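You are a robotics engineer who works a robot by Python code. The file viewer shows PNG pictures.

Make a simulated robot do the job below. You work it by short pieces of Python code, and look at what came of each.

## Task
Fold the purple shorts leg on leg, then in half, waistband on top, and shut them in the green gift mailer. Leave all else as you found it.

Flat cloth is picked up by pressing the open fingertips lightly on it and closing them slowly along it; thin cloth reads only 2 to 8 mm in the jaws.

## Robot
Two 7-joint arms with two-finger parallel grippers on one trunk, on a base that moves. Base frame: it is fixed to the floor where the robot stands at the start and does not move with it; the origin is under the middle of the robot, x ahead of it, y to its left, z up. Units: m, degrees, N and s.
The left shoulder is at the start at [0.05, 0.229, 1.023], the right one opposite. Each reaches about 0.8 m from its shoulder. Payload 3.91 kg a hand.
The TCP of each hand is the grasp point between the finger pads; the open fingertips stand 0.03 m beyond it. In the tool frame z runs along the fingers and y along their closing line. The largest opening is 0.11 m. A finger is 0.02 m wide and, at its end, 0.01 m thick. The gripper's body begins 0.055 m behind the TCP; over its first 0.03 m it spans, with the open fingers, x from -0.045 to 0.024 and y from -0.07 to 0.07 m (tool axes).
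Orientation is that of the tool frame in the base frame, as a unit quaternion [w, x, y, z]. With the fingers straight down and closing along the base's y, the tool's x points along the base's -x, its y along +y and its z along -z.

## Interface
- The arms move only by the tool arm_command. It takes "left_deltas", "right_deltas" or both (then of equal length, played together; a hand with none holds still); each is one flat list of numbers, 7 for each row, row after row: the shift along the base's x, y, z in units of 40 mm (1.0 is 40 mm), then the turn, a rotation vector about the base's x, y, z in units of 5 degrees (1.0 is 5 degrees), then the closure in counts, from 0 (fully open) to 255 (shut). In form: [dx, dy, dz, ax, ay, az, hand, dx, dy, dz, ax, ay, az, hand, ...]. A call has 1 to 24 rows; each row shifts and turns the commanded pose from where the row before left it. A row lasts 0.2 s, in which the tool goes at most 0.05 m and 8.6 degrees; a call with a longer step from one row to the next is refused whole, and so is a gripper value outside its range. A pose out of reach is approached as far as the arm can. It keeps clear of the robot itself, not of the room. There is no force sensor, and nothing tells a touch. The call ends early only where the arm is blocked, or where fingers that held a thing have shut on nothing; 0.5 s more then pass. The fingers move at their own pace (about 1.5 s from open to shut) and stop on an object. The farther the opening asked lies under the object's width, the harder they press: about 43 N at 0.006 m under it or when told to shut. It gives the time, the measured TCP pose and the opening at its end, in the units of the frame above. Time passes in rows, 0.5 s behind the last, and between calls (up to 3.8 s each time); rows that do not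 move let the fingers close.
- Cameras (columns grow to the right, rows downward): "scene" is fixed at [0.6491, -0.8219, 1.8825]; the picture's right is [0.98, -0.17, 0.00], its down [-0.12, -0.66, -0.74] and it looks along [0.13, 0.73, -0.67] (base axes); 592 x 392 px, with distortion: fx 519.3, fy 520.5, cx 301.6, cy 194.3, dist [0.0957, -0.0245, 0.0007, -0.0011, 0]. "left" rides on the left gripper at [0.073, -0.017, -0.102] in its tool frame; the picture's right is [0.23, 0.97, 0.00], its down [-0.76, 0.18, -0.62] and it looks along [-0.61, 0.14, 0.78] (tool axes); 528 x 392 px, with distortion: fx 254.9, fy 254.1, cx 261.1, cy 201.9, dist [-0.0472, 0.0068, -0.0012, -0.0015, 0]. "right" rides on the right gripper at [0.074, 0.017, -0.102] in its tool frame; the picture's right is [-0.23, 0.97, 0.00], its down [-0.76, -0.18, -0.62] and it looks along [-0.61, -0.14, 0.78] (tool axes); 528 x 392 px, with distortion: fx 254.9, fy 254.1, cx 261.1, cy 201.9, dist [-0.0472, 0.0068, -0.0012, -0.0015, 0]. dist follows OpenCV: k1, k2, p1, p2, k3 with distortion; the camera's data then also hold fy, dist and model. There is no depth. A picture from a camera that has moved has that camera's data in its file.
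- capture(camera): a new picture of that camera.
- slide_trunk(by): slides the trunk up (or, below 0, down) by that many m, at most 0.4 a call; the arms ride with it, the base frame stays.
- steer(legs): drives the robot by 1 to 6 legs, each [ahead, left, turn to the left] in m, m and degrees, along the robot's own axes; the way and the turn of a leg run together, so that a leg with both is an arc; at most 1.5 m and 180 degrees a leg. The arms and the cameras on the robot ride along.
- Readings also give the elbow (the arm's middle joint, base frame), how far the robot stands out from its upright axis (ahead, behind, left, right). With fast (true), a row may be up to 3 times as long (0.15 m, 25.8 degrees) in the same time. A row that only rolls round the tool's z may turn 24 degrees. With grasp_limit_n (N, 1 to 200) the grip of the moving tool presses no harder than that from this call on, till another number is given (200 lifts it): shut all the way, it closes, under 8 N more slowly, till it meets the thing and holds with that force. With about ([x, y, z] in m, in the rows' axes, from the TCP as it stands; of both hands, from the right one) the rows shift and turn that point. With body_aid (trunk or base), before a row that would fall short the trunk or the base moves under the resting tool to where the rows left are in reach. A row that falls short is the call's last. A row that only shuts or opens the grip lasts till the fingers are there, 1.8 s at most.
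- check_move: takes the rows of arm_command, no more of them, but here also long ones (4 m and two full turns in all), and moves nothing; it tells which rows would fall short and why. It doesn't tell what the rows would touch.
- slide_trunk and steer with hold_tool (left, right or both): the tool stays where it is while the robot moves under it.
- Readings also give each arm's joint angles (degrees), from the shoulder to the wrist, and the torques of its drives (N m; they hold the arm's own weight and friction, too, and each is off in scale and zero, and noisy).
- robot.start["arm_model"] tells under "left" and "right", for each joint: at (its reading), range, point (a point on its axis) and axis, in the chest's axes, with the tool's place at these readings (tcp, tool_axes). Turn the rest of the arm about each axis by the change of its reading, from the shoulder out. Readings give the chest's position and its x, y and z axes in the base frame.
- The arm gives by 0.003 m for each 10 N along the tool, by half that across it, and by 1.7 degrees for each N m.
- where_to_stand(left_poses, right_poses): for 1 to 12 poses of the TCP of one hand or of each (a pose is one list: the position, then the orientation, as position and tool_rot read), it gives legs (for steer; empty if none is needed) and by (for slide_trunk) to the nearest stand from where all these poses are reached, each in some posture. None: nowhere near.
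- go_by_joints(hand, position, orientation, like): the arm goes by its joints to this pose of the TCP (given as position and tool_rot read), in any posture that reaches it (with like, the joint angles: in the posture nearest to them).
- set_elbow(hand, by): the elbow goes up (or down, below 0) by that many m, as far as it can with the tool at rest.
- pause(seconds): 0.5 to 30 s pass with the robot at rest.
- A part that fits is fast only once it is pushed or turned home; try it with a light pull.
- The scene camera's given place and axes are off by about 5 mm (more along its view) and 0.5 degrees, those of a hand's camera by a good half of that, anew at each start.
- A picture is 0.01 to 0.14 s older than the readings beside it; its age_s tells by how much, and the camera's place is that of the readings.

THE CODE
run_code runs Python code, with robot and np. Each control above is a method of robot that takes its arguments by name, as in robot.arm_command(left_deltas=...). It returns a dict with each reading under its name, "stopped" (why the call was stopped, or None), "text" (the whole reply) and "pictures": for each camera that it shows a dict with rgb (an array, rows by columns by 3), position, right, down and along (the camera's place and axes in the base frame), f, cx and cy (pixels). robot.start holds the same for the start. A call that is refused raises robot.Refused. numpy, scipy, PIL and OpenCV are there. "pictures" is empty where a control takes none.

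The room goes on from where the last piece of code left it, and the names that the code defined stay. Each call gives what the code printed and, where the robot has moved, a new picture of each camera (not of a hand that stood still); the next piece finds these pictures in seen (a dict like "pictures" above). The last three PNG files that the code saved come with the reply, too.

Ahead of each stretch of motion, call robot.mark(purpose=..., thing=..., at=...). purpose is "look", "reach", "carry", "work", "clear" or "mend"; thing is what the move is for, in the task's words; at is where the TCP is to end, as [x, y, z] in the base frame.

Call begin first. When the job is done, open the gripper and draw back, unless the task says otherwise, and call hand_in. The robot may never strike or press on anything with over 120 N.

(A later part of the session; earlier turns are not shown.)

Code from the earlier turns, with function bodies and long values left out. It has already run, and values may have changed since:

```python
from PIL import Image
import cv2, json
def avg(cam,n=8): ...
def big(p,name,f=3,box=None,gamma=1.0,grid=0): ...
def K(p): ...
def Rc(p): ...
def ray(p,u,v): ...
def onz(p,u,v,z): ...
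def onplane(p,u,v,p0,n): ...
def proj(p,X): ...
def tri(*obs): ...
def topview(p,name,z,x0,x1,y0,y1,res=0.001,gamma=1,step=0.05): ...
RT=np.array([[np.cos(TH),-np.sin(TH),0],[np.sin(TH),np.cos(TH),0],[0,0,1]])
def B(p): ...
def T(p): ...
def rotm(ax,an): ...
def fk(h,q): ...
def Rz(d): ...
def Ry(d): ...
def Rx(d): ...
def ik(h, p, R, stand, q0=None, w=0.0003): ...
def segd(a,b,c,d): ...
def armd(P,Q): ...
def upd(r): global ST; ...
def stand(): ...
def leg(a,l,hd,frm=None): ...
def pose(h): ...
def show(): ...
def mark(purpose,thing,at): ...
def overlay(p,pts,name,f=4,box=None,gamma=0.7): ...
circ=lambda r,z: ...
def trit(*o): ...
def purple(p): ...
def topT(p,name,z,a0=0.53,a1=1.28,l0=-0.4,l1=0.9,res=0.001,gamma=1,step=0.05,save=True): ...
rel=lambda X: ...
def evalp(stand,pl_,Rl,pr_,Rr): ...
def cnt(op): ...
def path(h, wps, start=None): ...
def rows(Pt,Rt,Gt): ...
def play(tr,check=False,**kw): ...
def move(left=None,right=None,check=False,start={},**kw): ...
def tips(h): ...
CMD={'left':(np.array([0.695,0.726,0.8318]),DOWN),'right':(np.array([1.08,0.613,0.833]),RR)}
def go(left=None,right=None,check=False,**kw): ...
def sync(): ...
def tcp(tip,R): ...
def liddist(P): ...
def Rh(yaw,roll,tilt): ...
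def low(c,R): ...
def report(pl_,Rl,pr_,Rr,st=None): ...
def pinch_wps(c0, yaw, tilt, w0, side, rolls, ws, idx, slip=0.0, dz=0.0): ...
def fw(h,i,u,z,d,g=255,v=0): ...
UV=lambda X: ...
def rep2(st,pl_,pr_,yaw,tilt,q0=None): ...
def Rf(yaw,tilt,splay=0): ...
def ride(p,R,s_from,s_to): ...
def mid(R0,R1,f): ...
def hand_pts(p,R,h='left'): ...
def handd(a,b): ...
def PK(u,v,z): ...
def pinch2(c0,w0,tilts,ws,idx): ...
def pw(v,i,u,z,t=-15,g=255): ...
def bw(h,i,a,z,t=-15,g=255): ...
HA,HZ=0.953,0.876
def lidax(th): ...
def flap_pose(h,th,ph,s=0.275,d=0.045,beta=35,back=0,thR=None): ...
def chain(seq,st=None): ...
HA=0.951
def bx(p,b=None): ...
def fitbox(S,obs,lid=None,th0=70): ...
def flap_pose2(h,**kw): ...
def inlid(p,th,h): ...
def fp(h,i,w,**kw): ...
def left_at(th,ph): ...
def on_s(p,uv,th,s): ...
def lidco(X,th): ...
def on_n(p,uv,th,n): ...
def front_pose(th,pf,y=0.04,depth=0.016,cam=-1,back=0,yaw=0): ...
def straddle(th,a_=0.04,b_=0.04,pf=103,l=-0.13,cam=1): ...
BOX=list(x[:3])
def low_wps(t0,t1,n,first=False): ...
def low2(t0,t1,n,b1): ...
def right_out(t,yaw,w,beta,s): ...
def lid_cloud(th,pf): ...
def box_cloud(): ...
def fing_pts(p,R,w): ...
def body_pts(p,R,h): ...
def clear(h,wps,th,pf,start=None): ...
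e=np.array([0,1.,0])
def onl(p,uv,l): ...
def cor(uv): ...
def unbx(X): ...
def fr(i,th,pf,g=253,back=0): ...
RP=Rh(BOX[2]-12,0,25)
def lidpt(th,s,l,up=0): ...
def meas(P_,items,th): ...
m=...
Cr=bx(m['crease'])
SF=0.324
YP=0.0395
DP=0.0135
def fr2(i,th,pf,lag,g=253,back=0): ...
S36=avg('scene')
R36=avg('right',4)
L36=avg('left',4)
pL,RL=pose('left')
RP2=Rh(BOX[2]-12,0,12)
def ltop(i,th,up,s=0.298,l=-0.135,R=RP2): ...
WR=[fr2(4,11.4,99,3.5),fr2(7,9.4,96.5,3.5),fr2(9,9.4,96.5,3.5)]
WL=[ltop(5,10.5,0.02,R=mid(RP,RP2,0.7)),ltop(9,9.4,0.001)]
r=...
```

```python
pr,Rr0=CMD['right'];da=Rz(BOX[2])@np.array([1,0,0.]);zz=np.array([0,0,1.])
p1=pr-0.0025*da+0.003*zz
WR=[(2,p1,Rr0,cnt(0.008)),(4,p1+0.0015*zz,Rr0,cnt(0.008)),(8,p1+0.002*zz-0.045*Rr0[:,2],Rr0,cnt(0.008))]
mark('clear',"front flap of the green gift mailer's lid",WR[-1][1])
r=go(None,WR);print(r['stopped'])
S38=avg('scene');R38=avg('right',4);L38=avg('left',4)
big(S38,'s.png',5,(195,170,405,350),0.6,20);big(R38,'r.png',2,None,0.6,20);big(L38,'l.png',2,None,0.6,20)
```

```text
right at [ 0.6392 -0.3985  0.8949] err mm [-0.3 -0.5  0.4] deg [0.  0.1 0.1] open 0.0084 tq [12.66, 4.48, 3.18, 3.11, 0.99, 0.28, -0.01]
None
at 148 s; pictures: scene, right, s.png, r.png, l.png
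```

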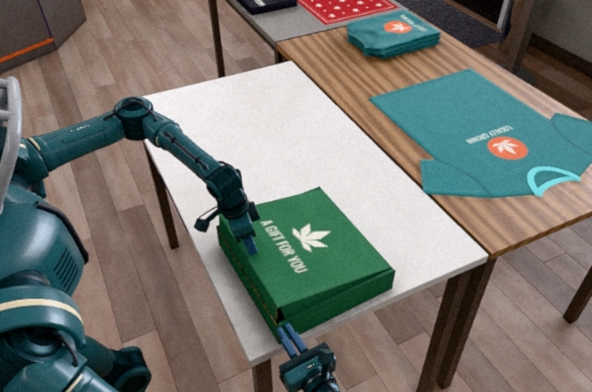

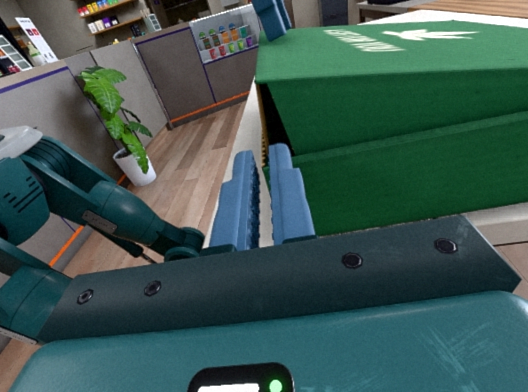

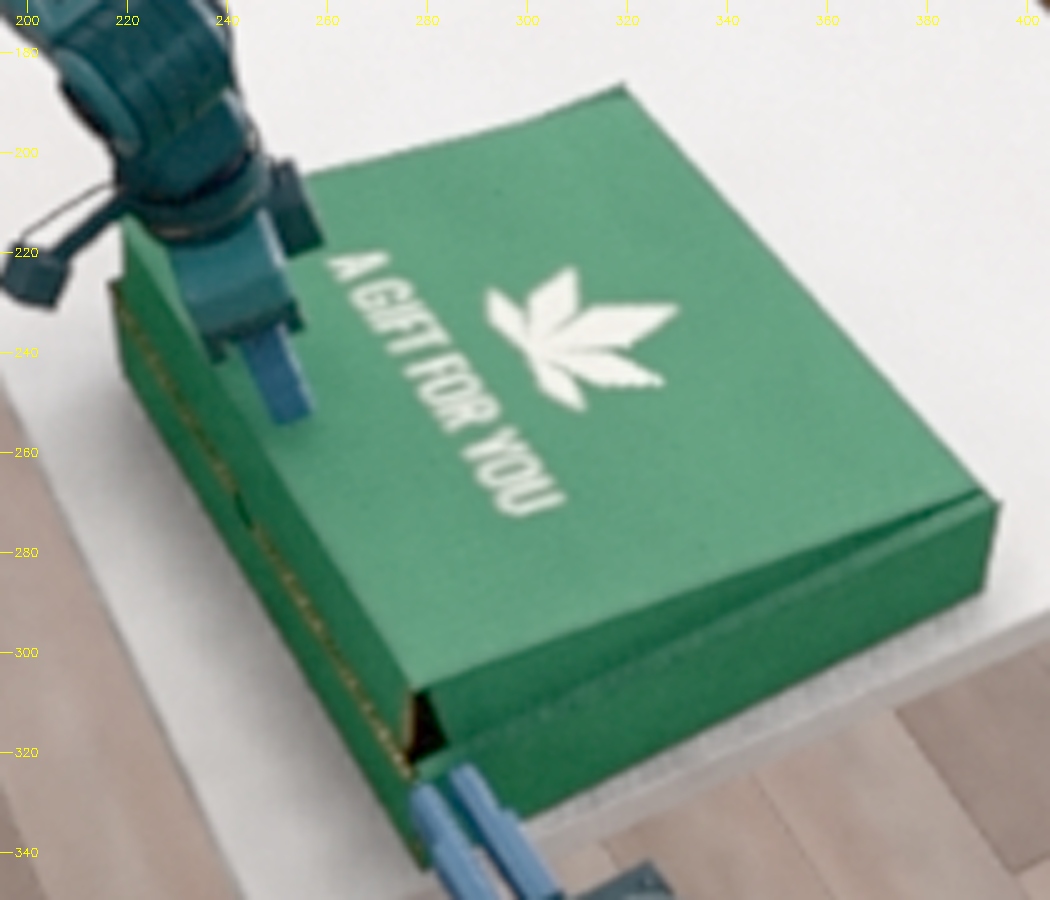

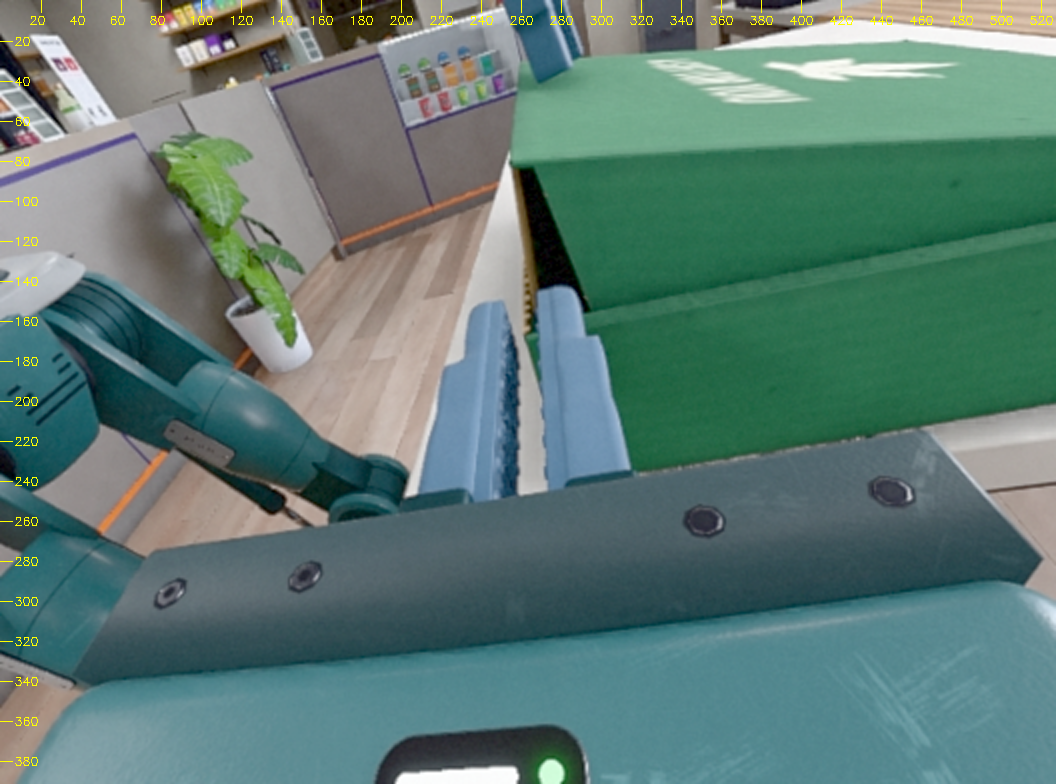

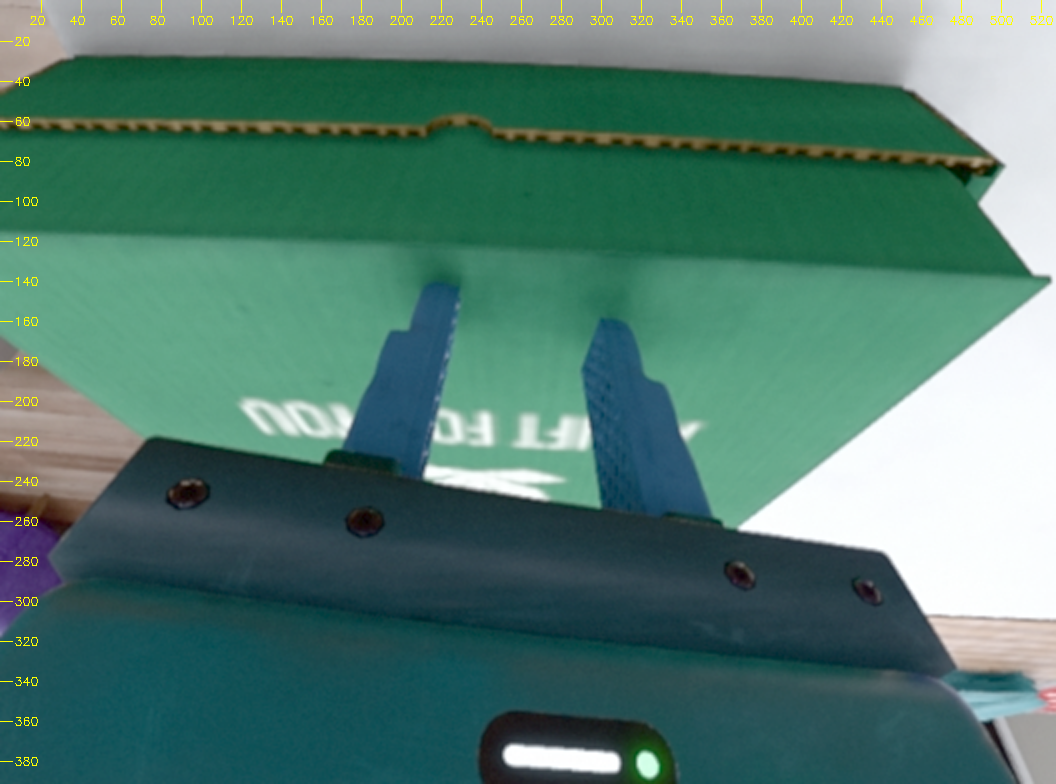

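```python
WL=[ltop(4,4.5,-0.001),ltop(8,0.7,-0.002),ltop(10,0,-0.002),ltop(11,0,-0.002)]
mark('work',"lid of the green gift mailer",WL[-1][1])
r=go(WL,None);print(r['stopped']);print(r['text'][-400:])
S39=avg('scene');R39=avg('right',4);L39=avg('left',4)
big(S39,'s.png',5,(195,170,405,350),0.6,20);big(R39,'r.png',2,None,0.6,20);big(L39,'l.png',2,None,0.6,20)
```

```text
left at [ 0.6455 -0.1493  0.9101] err mm [0.6 0.2 0.8] deg [-0.3 -0.  -0.1] open 0.0399 tq [12.14, -1.12, 4.11, 0.46, 0.05, -0.03, 0.17]
None
 [12.56, 4.61, 3.19, 2.98, 1.1, 0.38, -0.03]
right_elbow: [0.521, -0.4551, 0.992]
left joints allow a turn about the tool's z of: [240.0, -110.0]
trunk travel left (down, up): [-0.392, 0.111]
robot x, y, heading: [0.1911, -0.1193, 16.9]
stands out: [0.55, 0.3, 0.36, 0.49]
chest position: [0.1911, -0.1173, 1.1722]
chest axes: [[0.9561, 0.293, 0.0002], [-0.293, 0.9561, 0.0], [-0.0002, -0.0001, 1.0]]
at 151 s; pictures: scene, left, s.png, r.png, l.png
```

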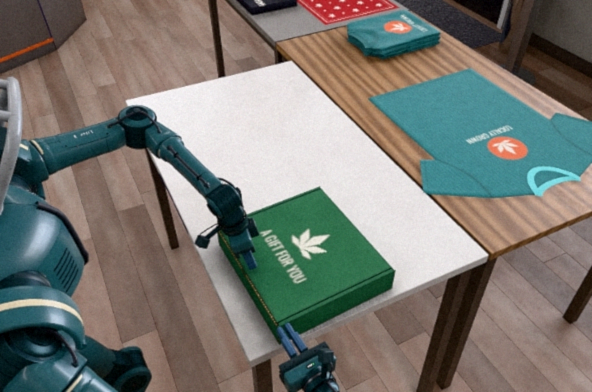

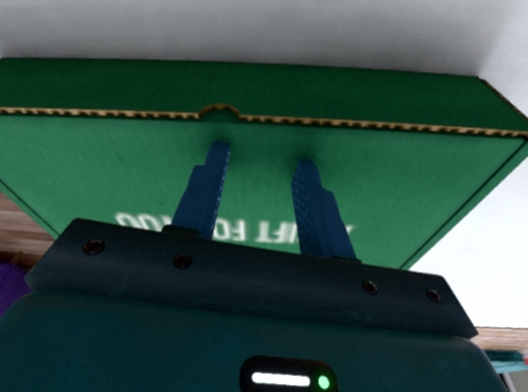

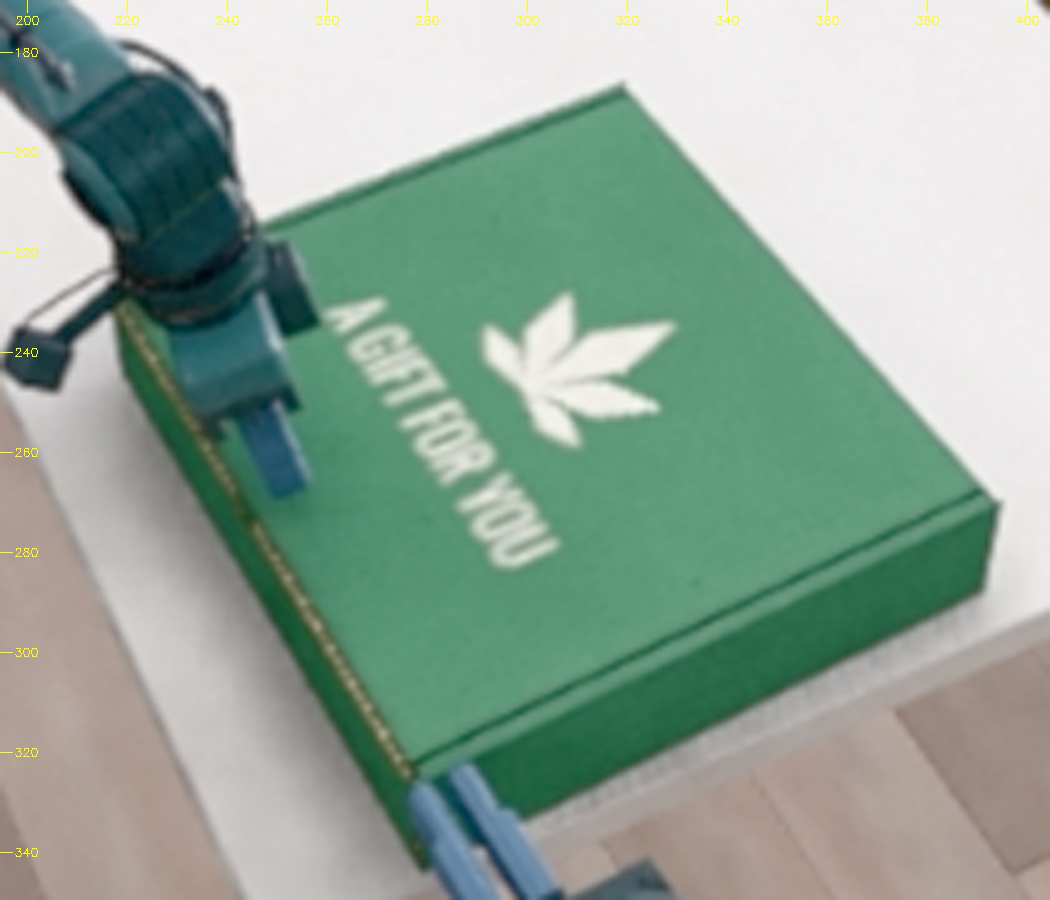

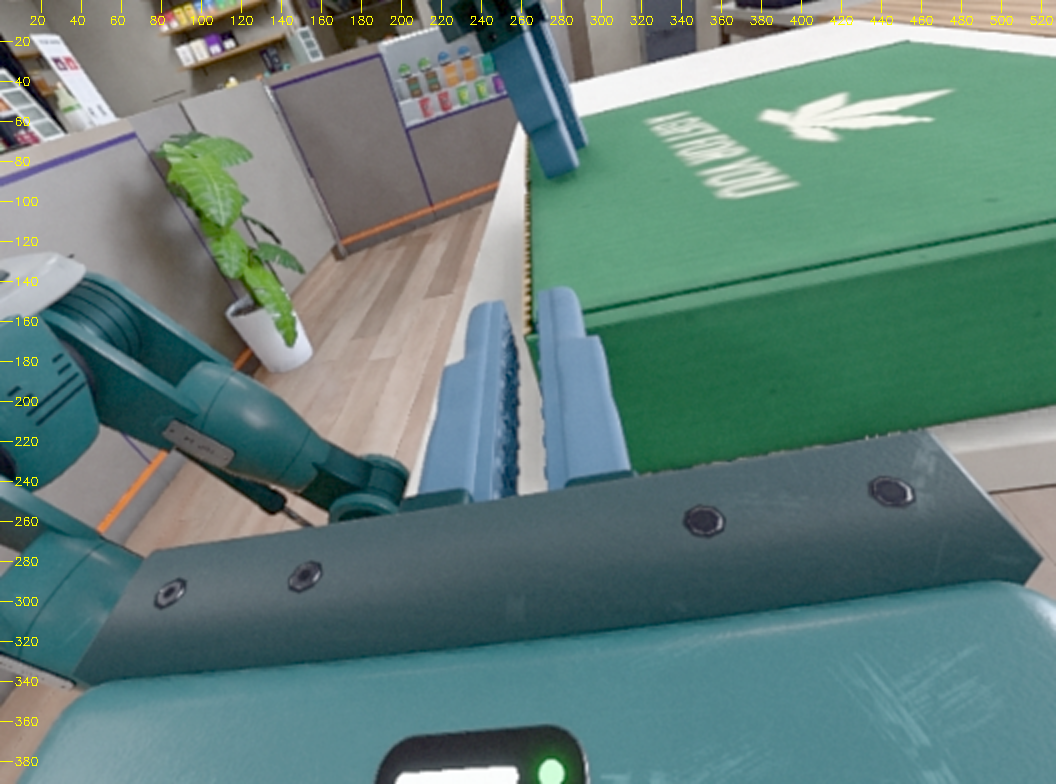

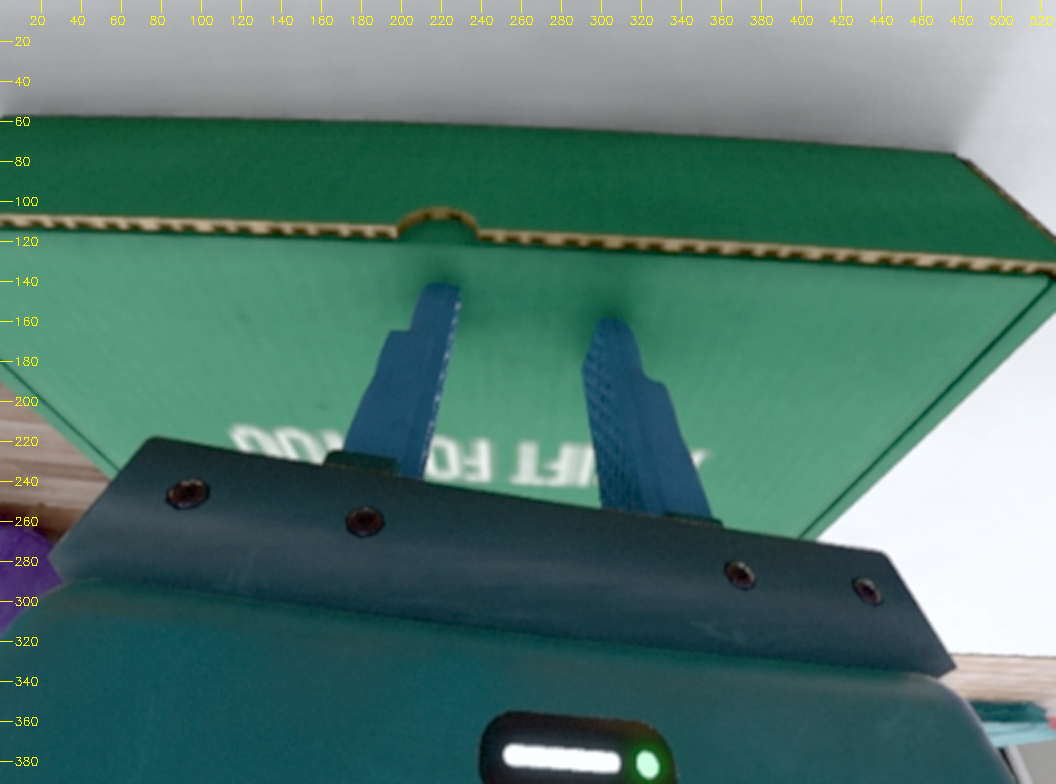

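```python
big(R39,'r.png',4,(250,50,528,200),0.6,20);big(L39,'l.png',6,(380,80,528,200),0.6,20);big(L39,'l2.png',8,(170,85,270,150),0.6,20)
```

```text
at 151 s; pictures: r.png, l.png, l2.png
```

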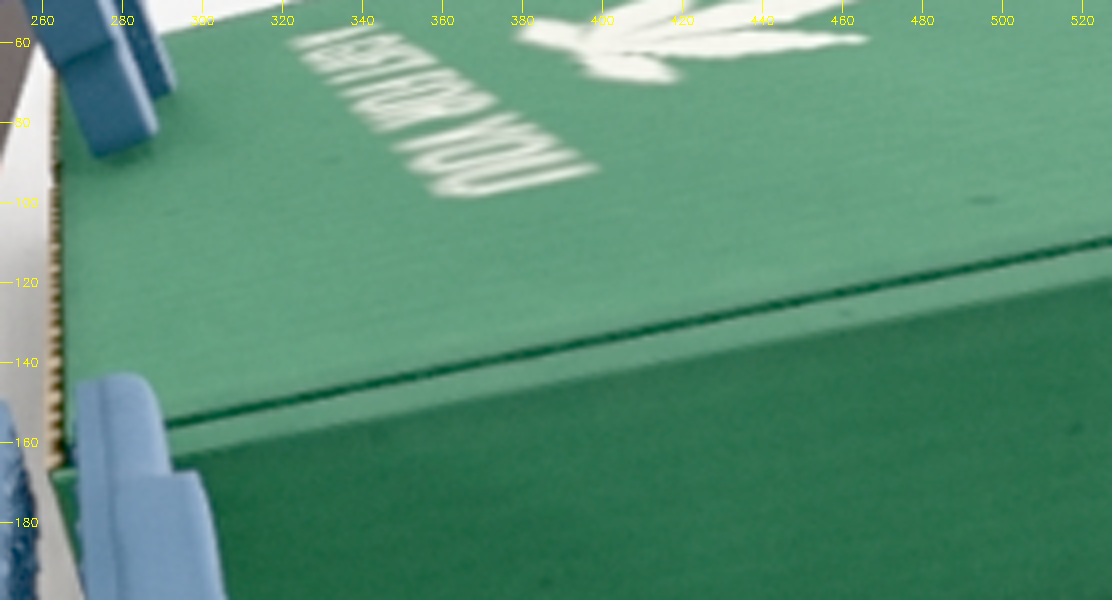

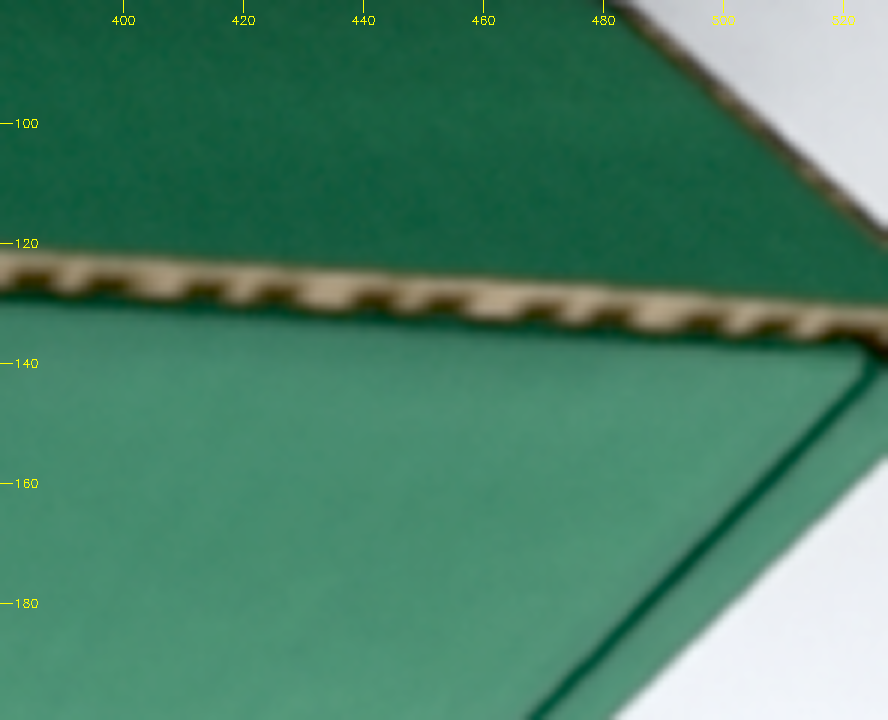

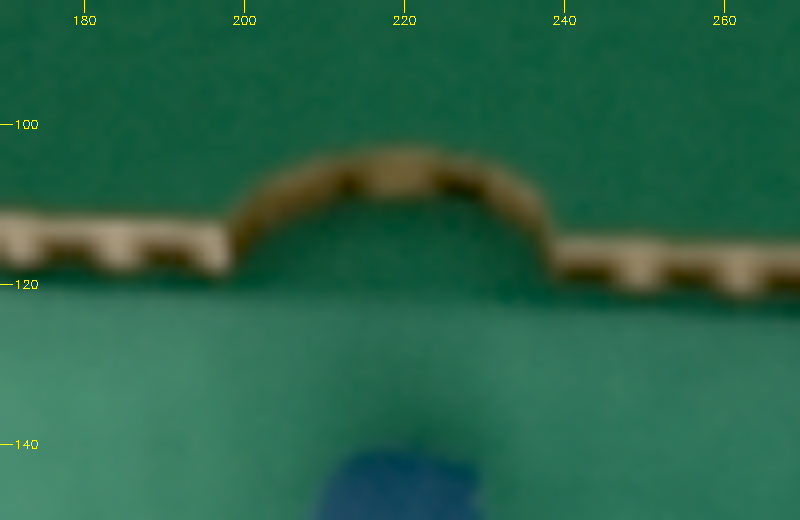

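```python
pl,Rl=CMD['left'];pr,Rr0=CMD['right']
WL=[(2,pl+[0,0,0.02],Rl,cnt(0.04)),(5,pl+[-0.02,0.015,0.085],Rl,cnt(0.075)),(9,np.array([0.575,-0.085,1.04]),Rl,0)]
Rre=Rz(-15)@Rr0
WR=[(3,pr+[-0.005,-0.035,0.015],Rr0,cnt(0.03)),(9,np.array([0.575,-0.48,0.975]),Rre,0)]
r=go(WL,WR,check=True)
if 'every row is in reach' in r['text']:
    mark('clear',"green gift mailer",WL[-1][1])
    r=go(WL,WR);print(r['stopped']);show()
    S40=avg('scene');R40=avg('right',4);L40=avg('left',4)
    big(S40,'s.png',5,(195,170,405,350),0.6,20);big(R40,'r.png',2,None,0.6,20);big(L40,'l.png',2,None,0.6,20)
```

```text
left_deltas max step 0.02673307029877864 0.0
right_deltas max step 0.021331817248624364 2.500000000000006
every row is in reach
left at [ 0.5756 -0.0849  1.0396] err mm [ 0.6  0.1 -0.4] deg [ 0.  -0.1  0. ] open 0.1098 tq [11.05, -0.8, 4.55, -0.72, 0.07, -0.11, 0.13]
right at [ 0.5747 -0.48    0.9763] err mm [-0.3  0.   1.3] deg [-0.  -0.1 -0.1] open 0.1095 tq [7.86, 9.36, 4.86, 2.14, 1.02, 0.38, -0.01]
None
t 153.0 stand [ 0.1482 -0.1697  0.      1.172 ] out [0.5, 0.3, 0.44, 0.58]
left [ 0.5756 -0.0849  1.0396] z [ 0.207 -0.031 -0.978] y [0.149 0.989 0.001] open 0.1098 elb [0.465 0.213 1.218] 
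   q [99.8, 32.8, -90.9, 113.1, 87.8, -87.1, 71.7] tq [11.05, -0.8, 4.55, -0.72, 0.07, -0.11, 0.13]
right [ 0.5747 -0.48    0.9763] z [ 0.204  0.979 -0.001] y [ 0.979 -0.203  0.012] open 0.1095 elb [ 0.25  -0.685  1.068] 
   q [17.3, 70.4, -34.4, 86.1, -12.6, 71.4, -108.2] tq [7.86, 9.36, 4.86, 2.14, 1.02, 0.38, -0.01]
at 153 s; pictures: scene, right, left, s.png, r.png, l.png
```

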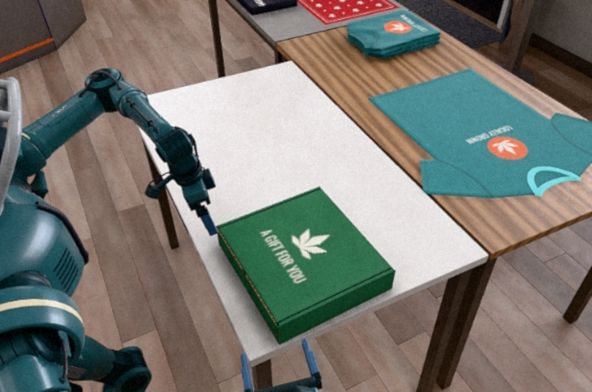

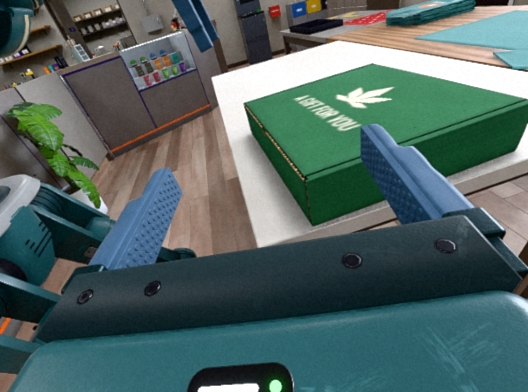

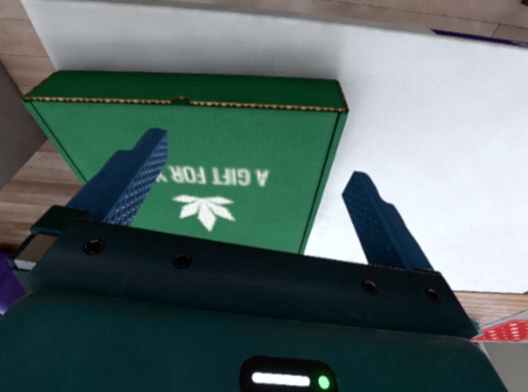

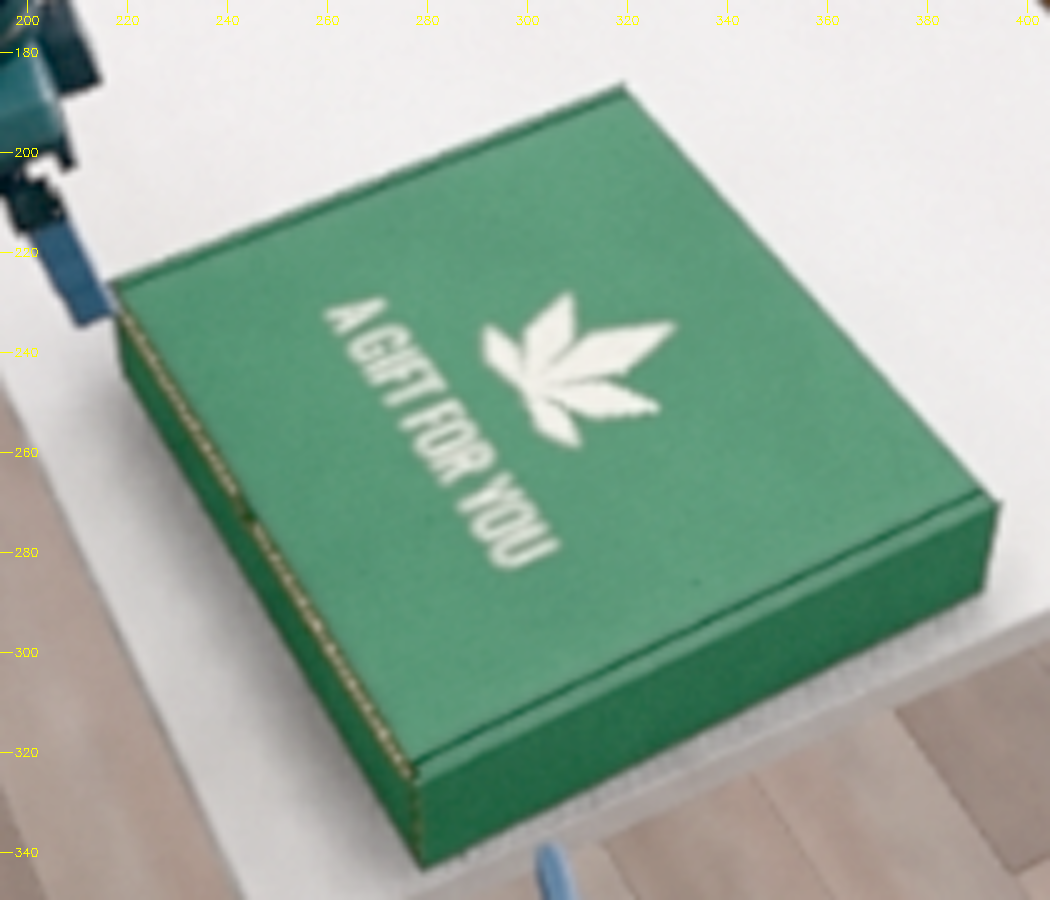

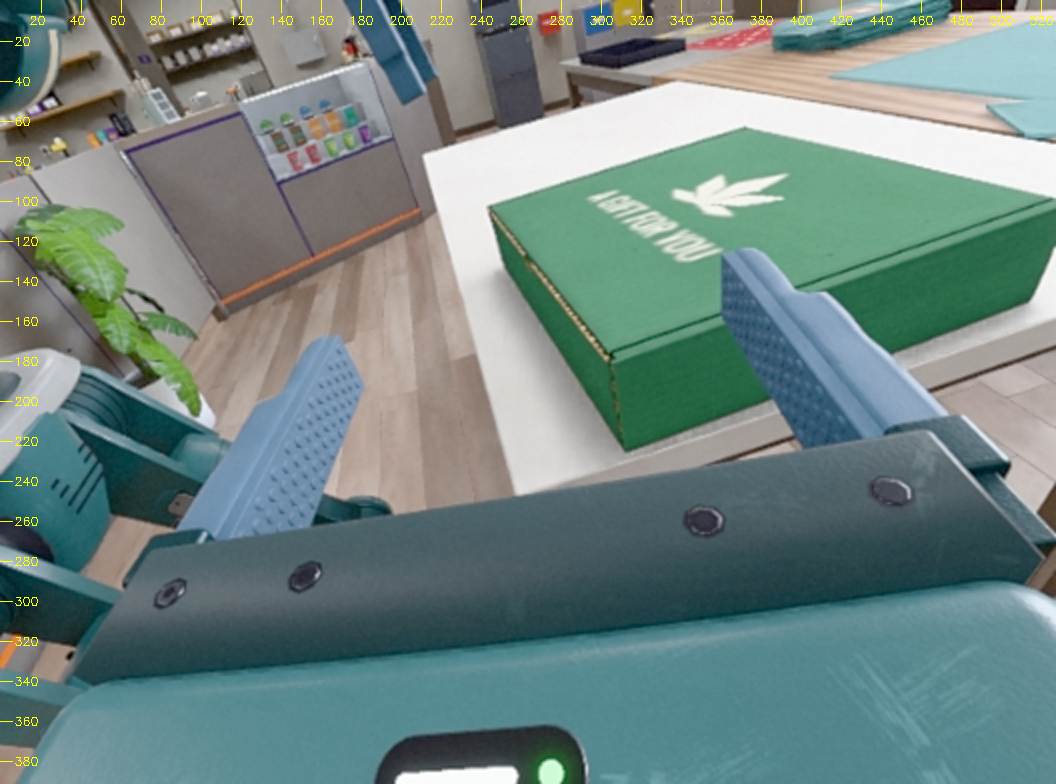

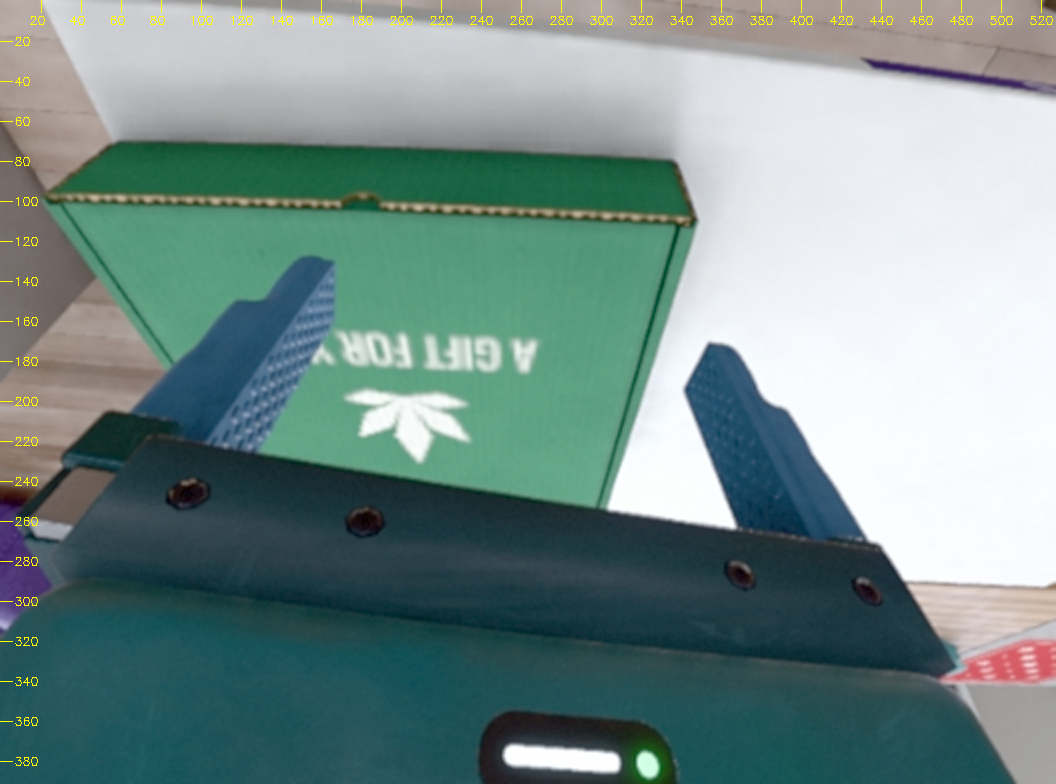

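```python
r=upd(robot.pause(seconds=4))
S41=avg('scene');L41=avg('left',4)
d=np.abs(S41['rgb'].astype(int)-S40['rgb'].astype(int))[180:350,210:400];print('change on the box',d.mean().round(2),d.max())
x=fitbox(S41,{'FRb':(279.5,343.5),'FRt':(278,326),'BRt':(394.6,270),'BRb':(391.3,287.5),'FLt':(216,226),'BLt':(319,186)})
S0=robot.start['pictures']['scene']
Image.fromarray(cv2.resize(np.vstack([S0['rgb'],S41['rgb']]),None,fx=1.6,fy=1.6,interpolation=cv2.INTER_CUBIC)).save('s.png')
big(L41,'l.png',6,(380,0,528,80),0.7,20)
for z in(0.0,0.3,0.6,0.8): print(z,T(onplane(L41,435,30,[0,0,z],[0,0,1])).round(2),T(onplane(L41,525,42,[0,0,z],[0,0,1])).round(2))
Image.fromarray(np.hstack([robot.start['pictures'][k]['rgb'] for k in('left','right')])).save('st.png')
```

```text
change on the box 1.11 62
[-0.0002 -0.008   2.8621 70.    ] [-0.3  0.3  0.6  0.4 -0.8 -0.8 -0.5  0.2  0.3  0.2  0.9 -0.2  0. ]
0.0 [0.73 0.55 0.  ] [0.73 0.92 0.  ]
0.3 [0.66 0.38 0.3 ] [0.66 0.65 0.3 ]
0.6 [0.6  0.21 0.6 ] [0.6  0.38 0.6 ]
0.8 [0.55 0.09 0.8 ] [0.55 0.2  0.8 ]
at 157 s; pictures: scene, right, s.png, l.png, st.png
```

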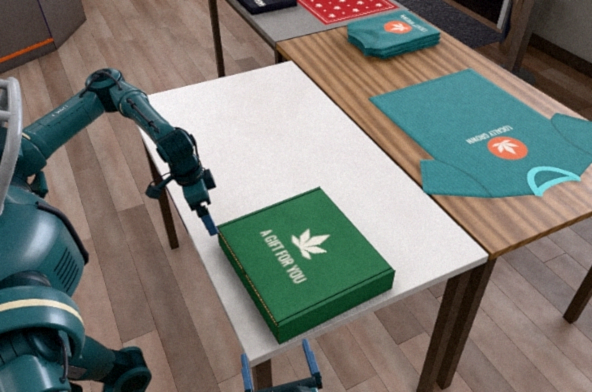

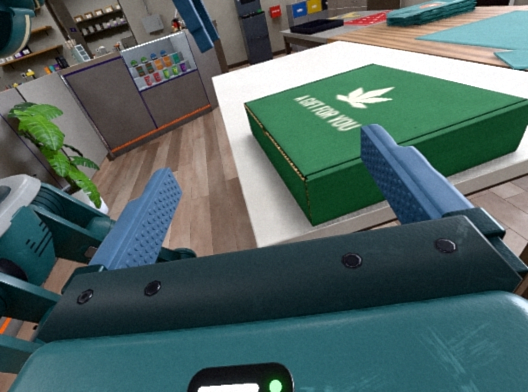

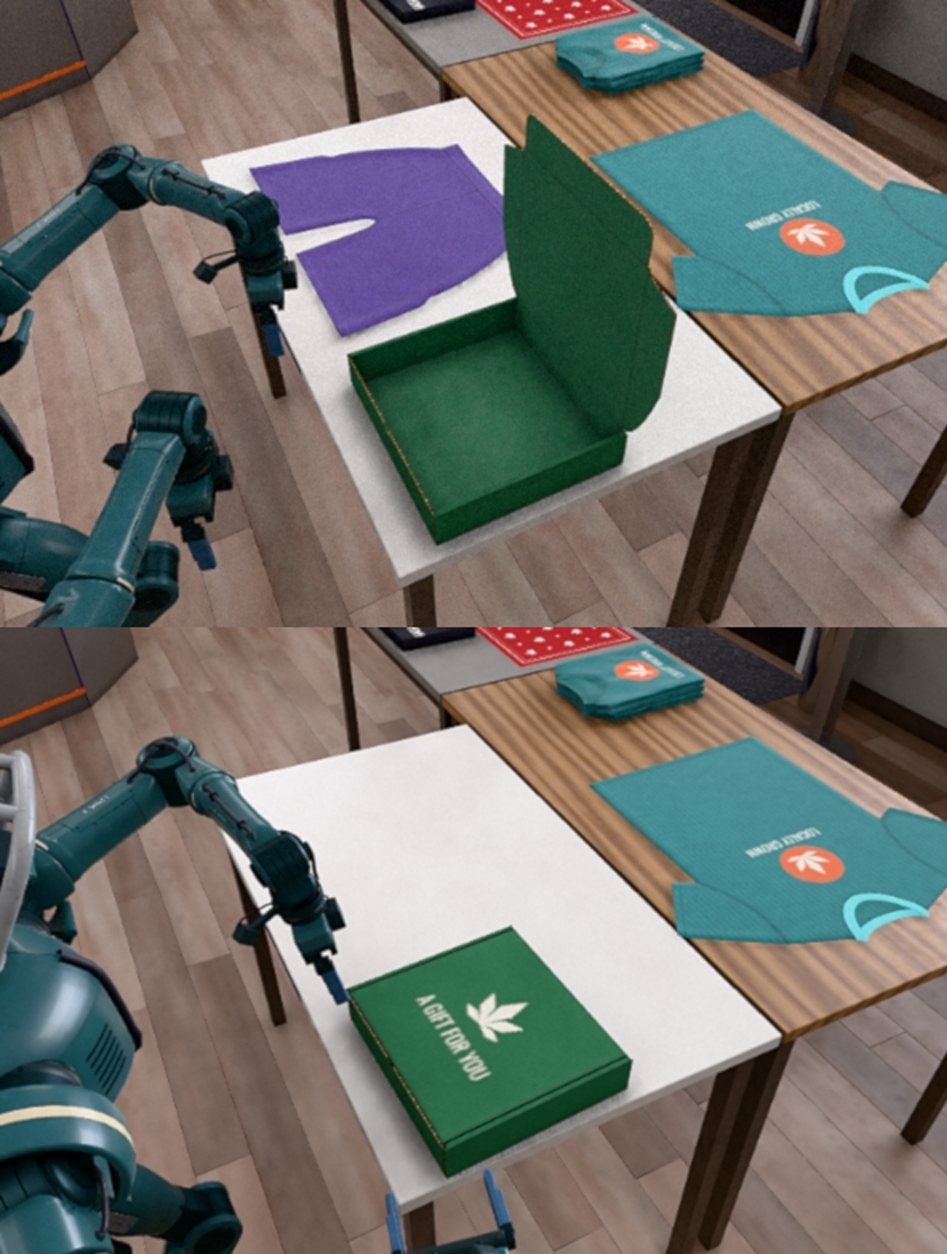

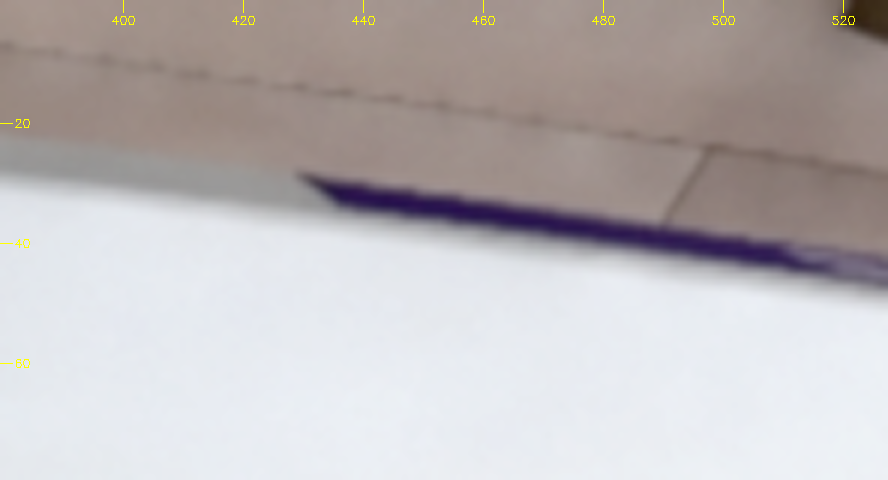

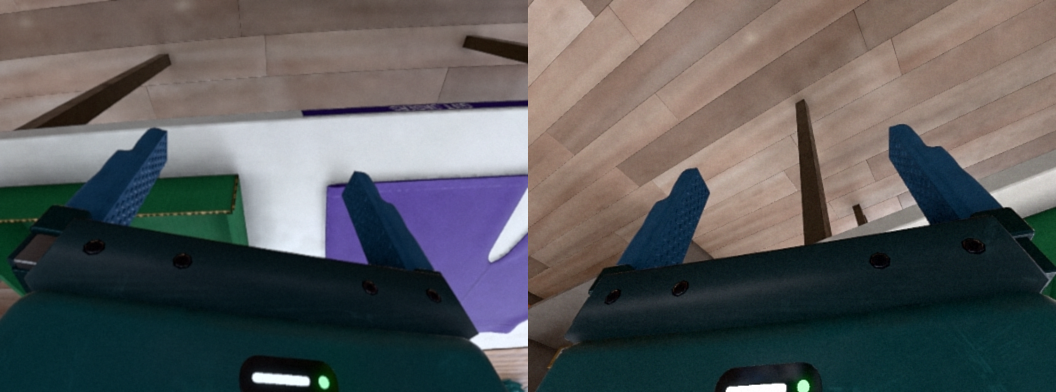

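Request:
hand_in()

```text
Handed in.
```

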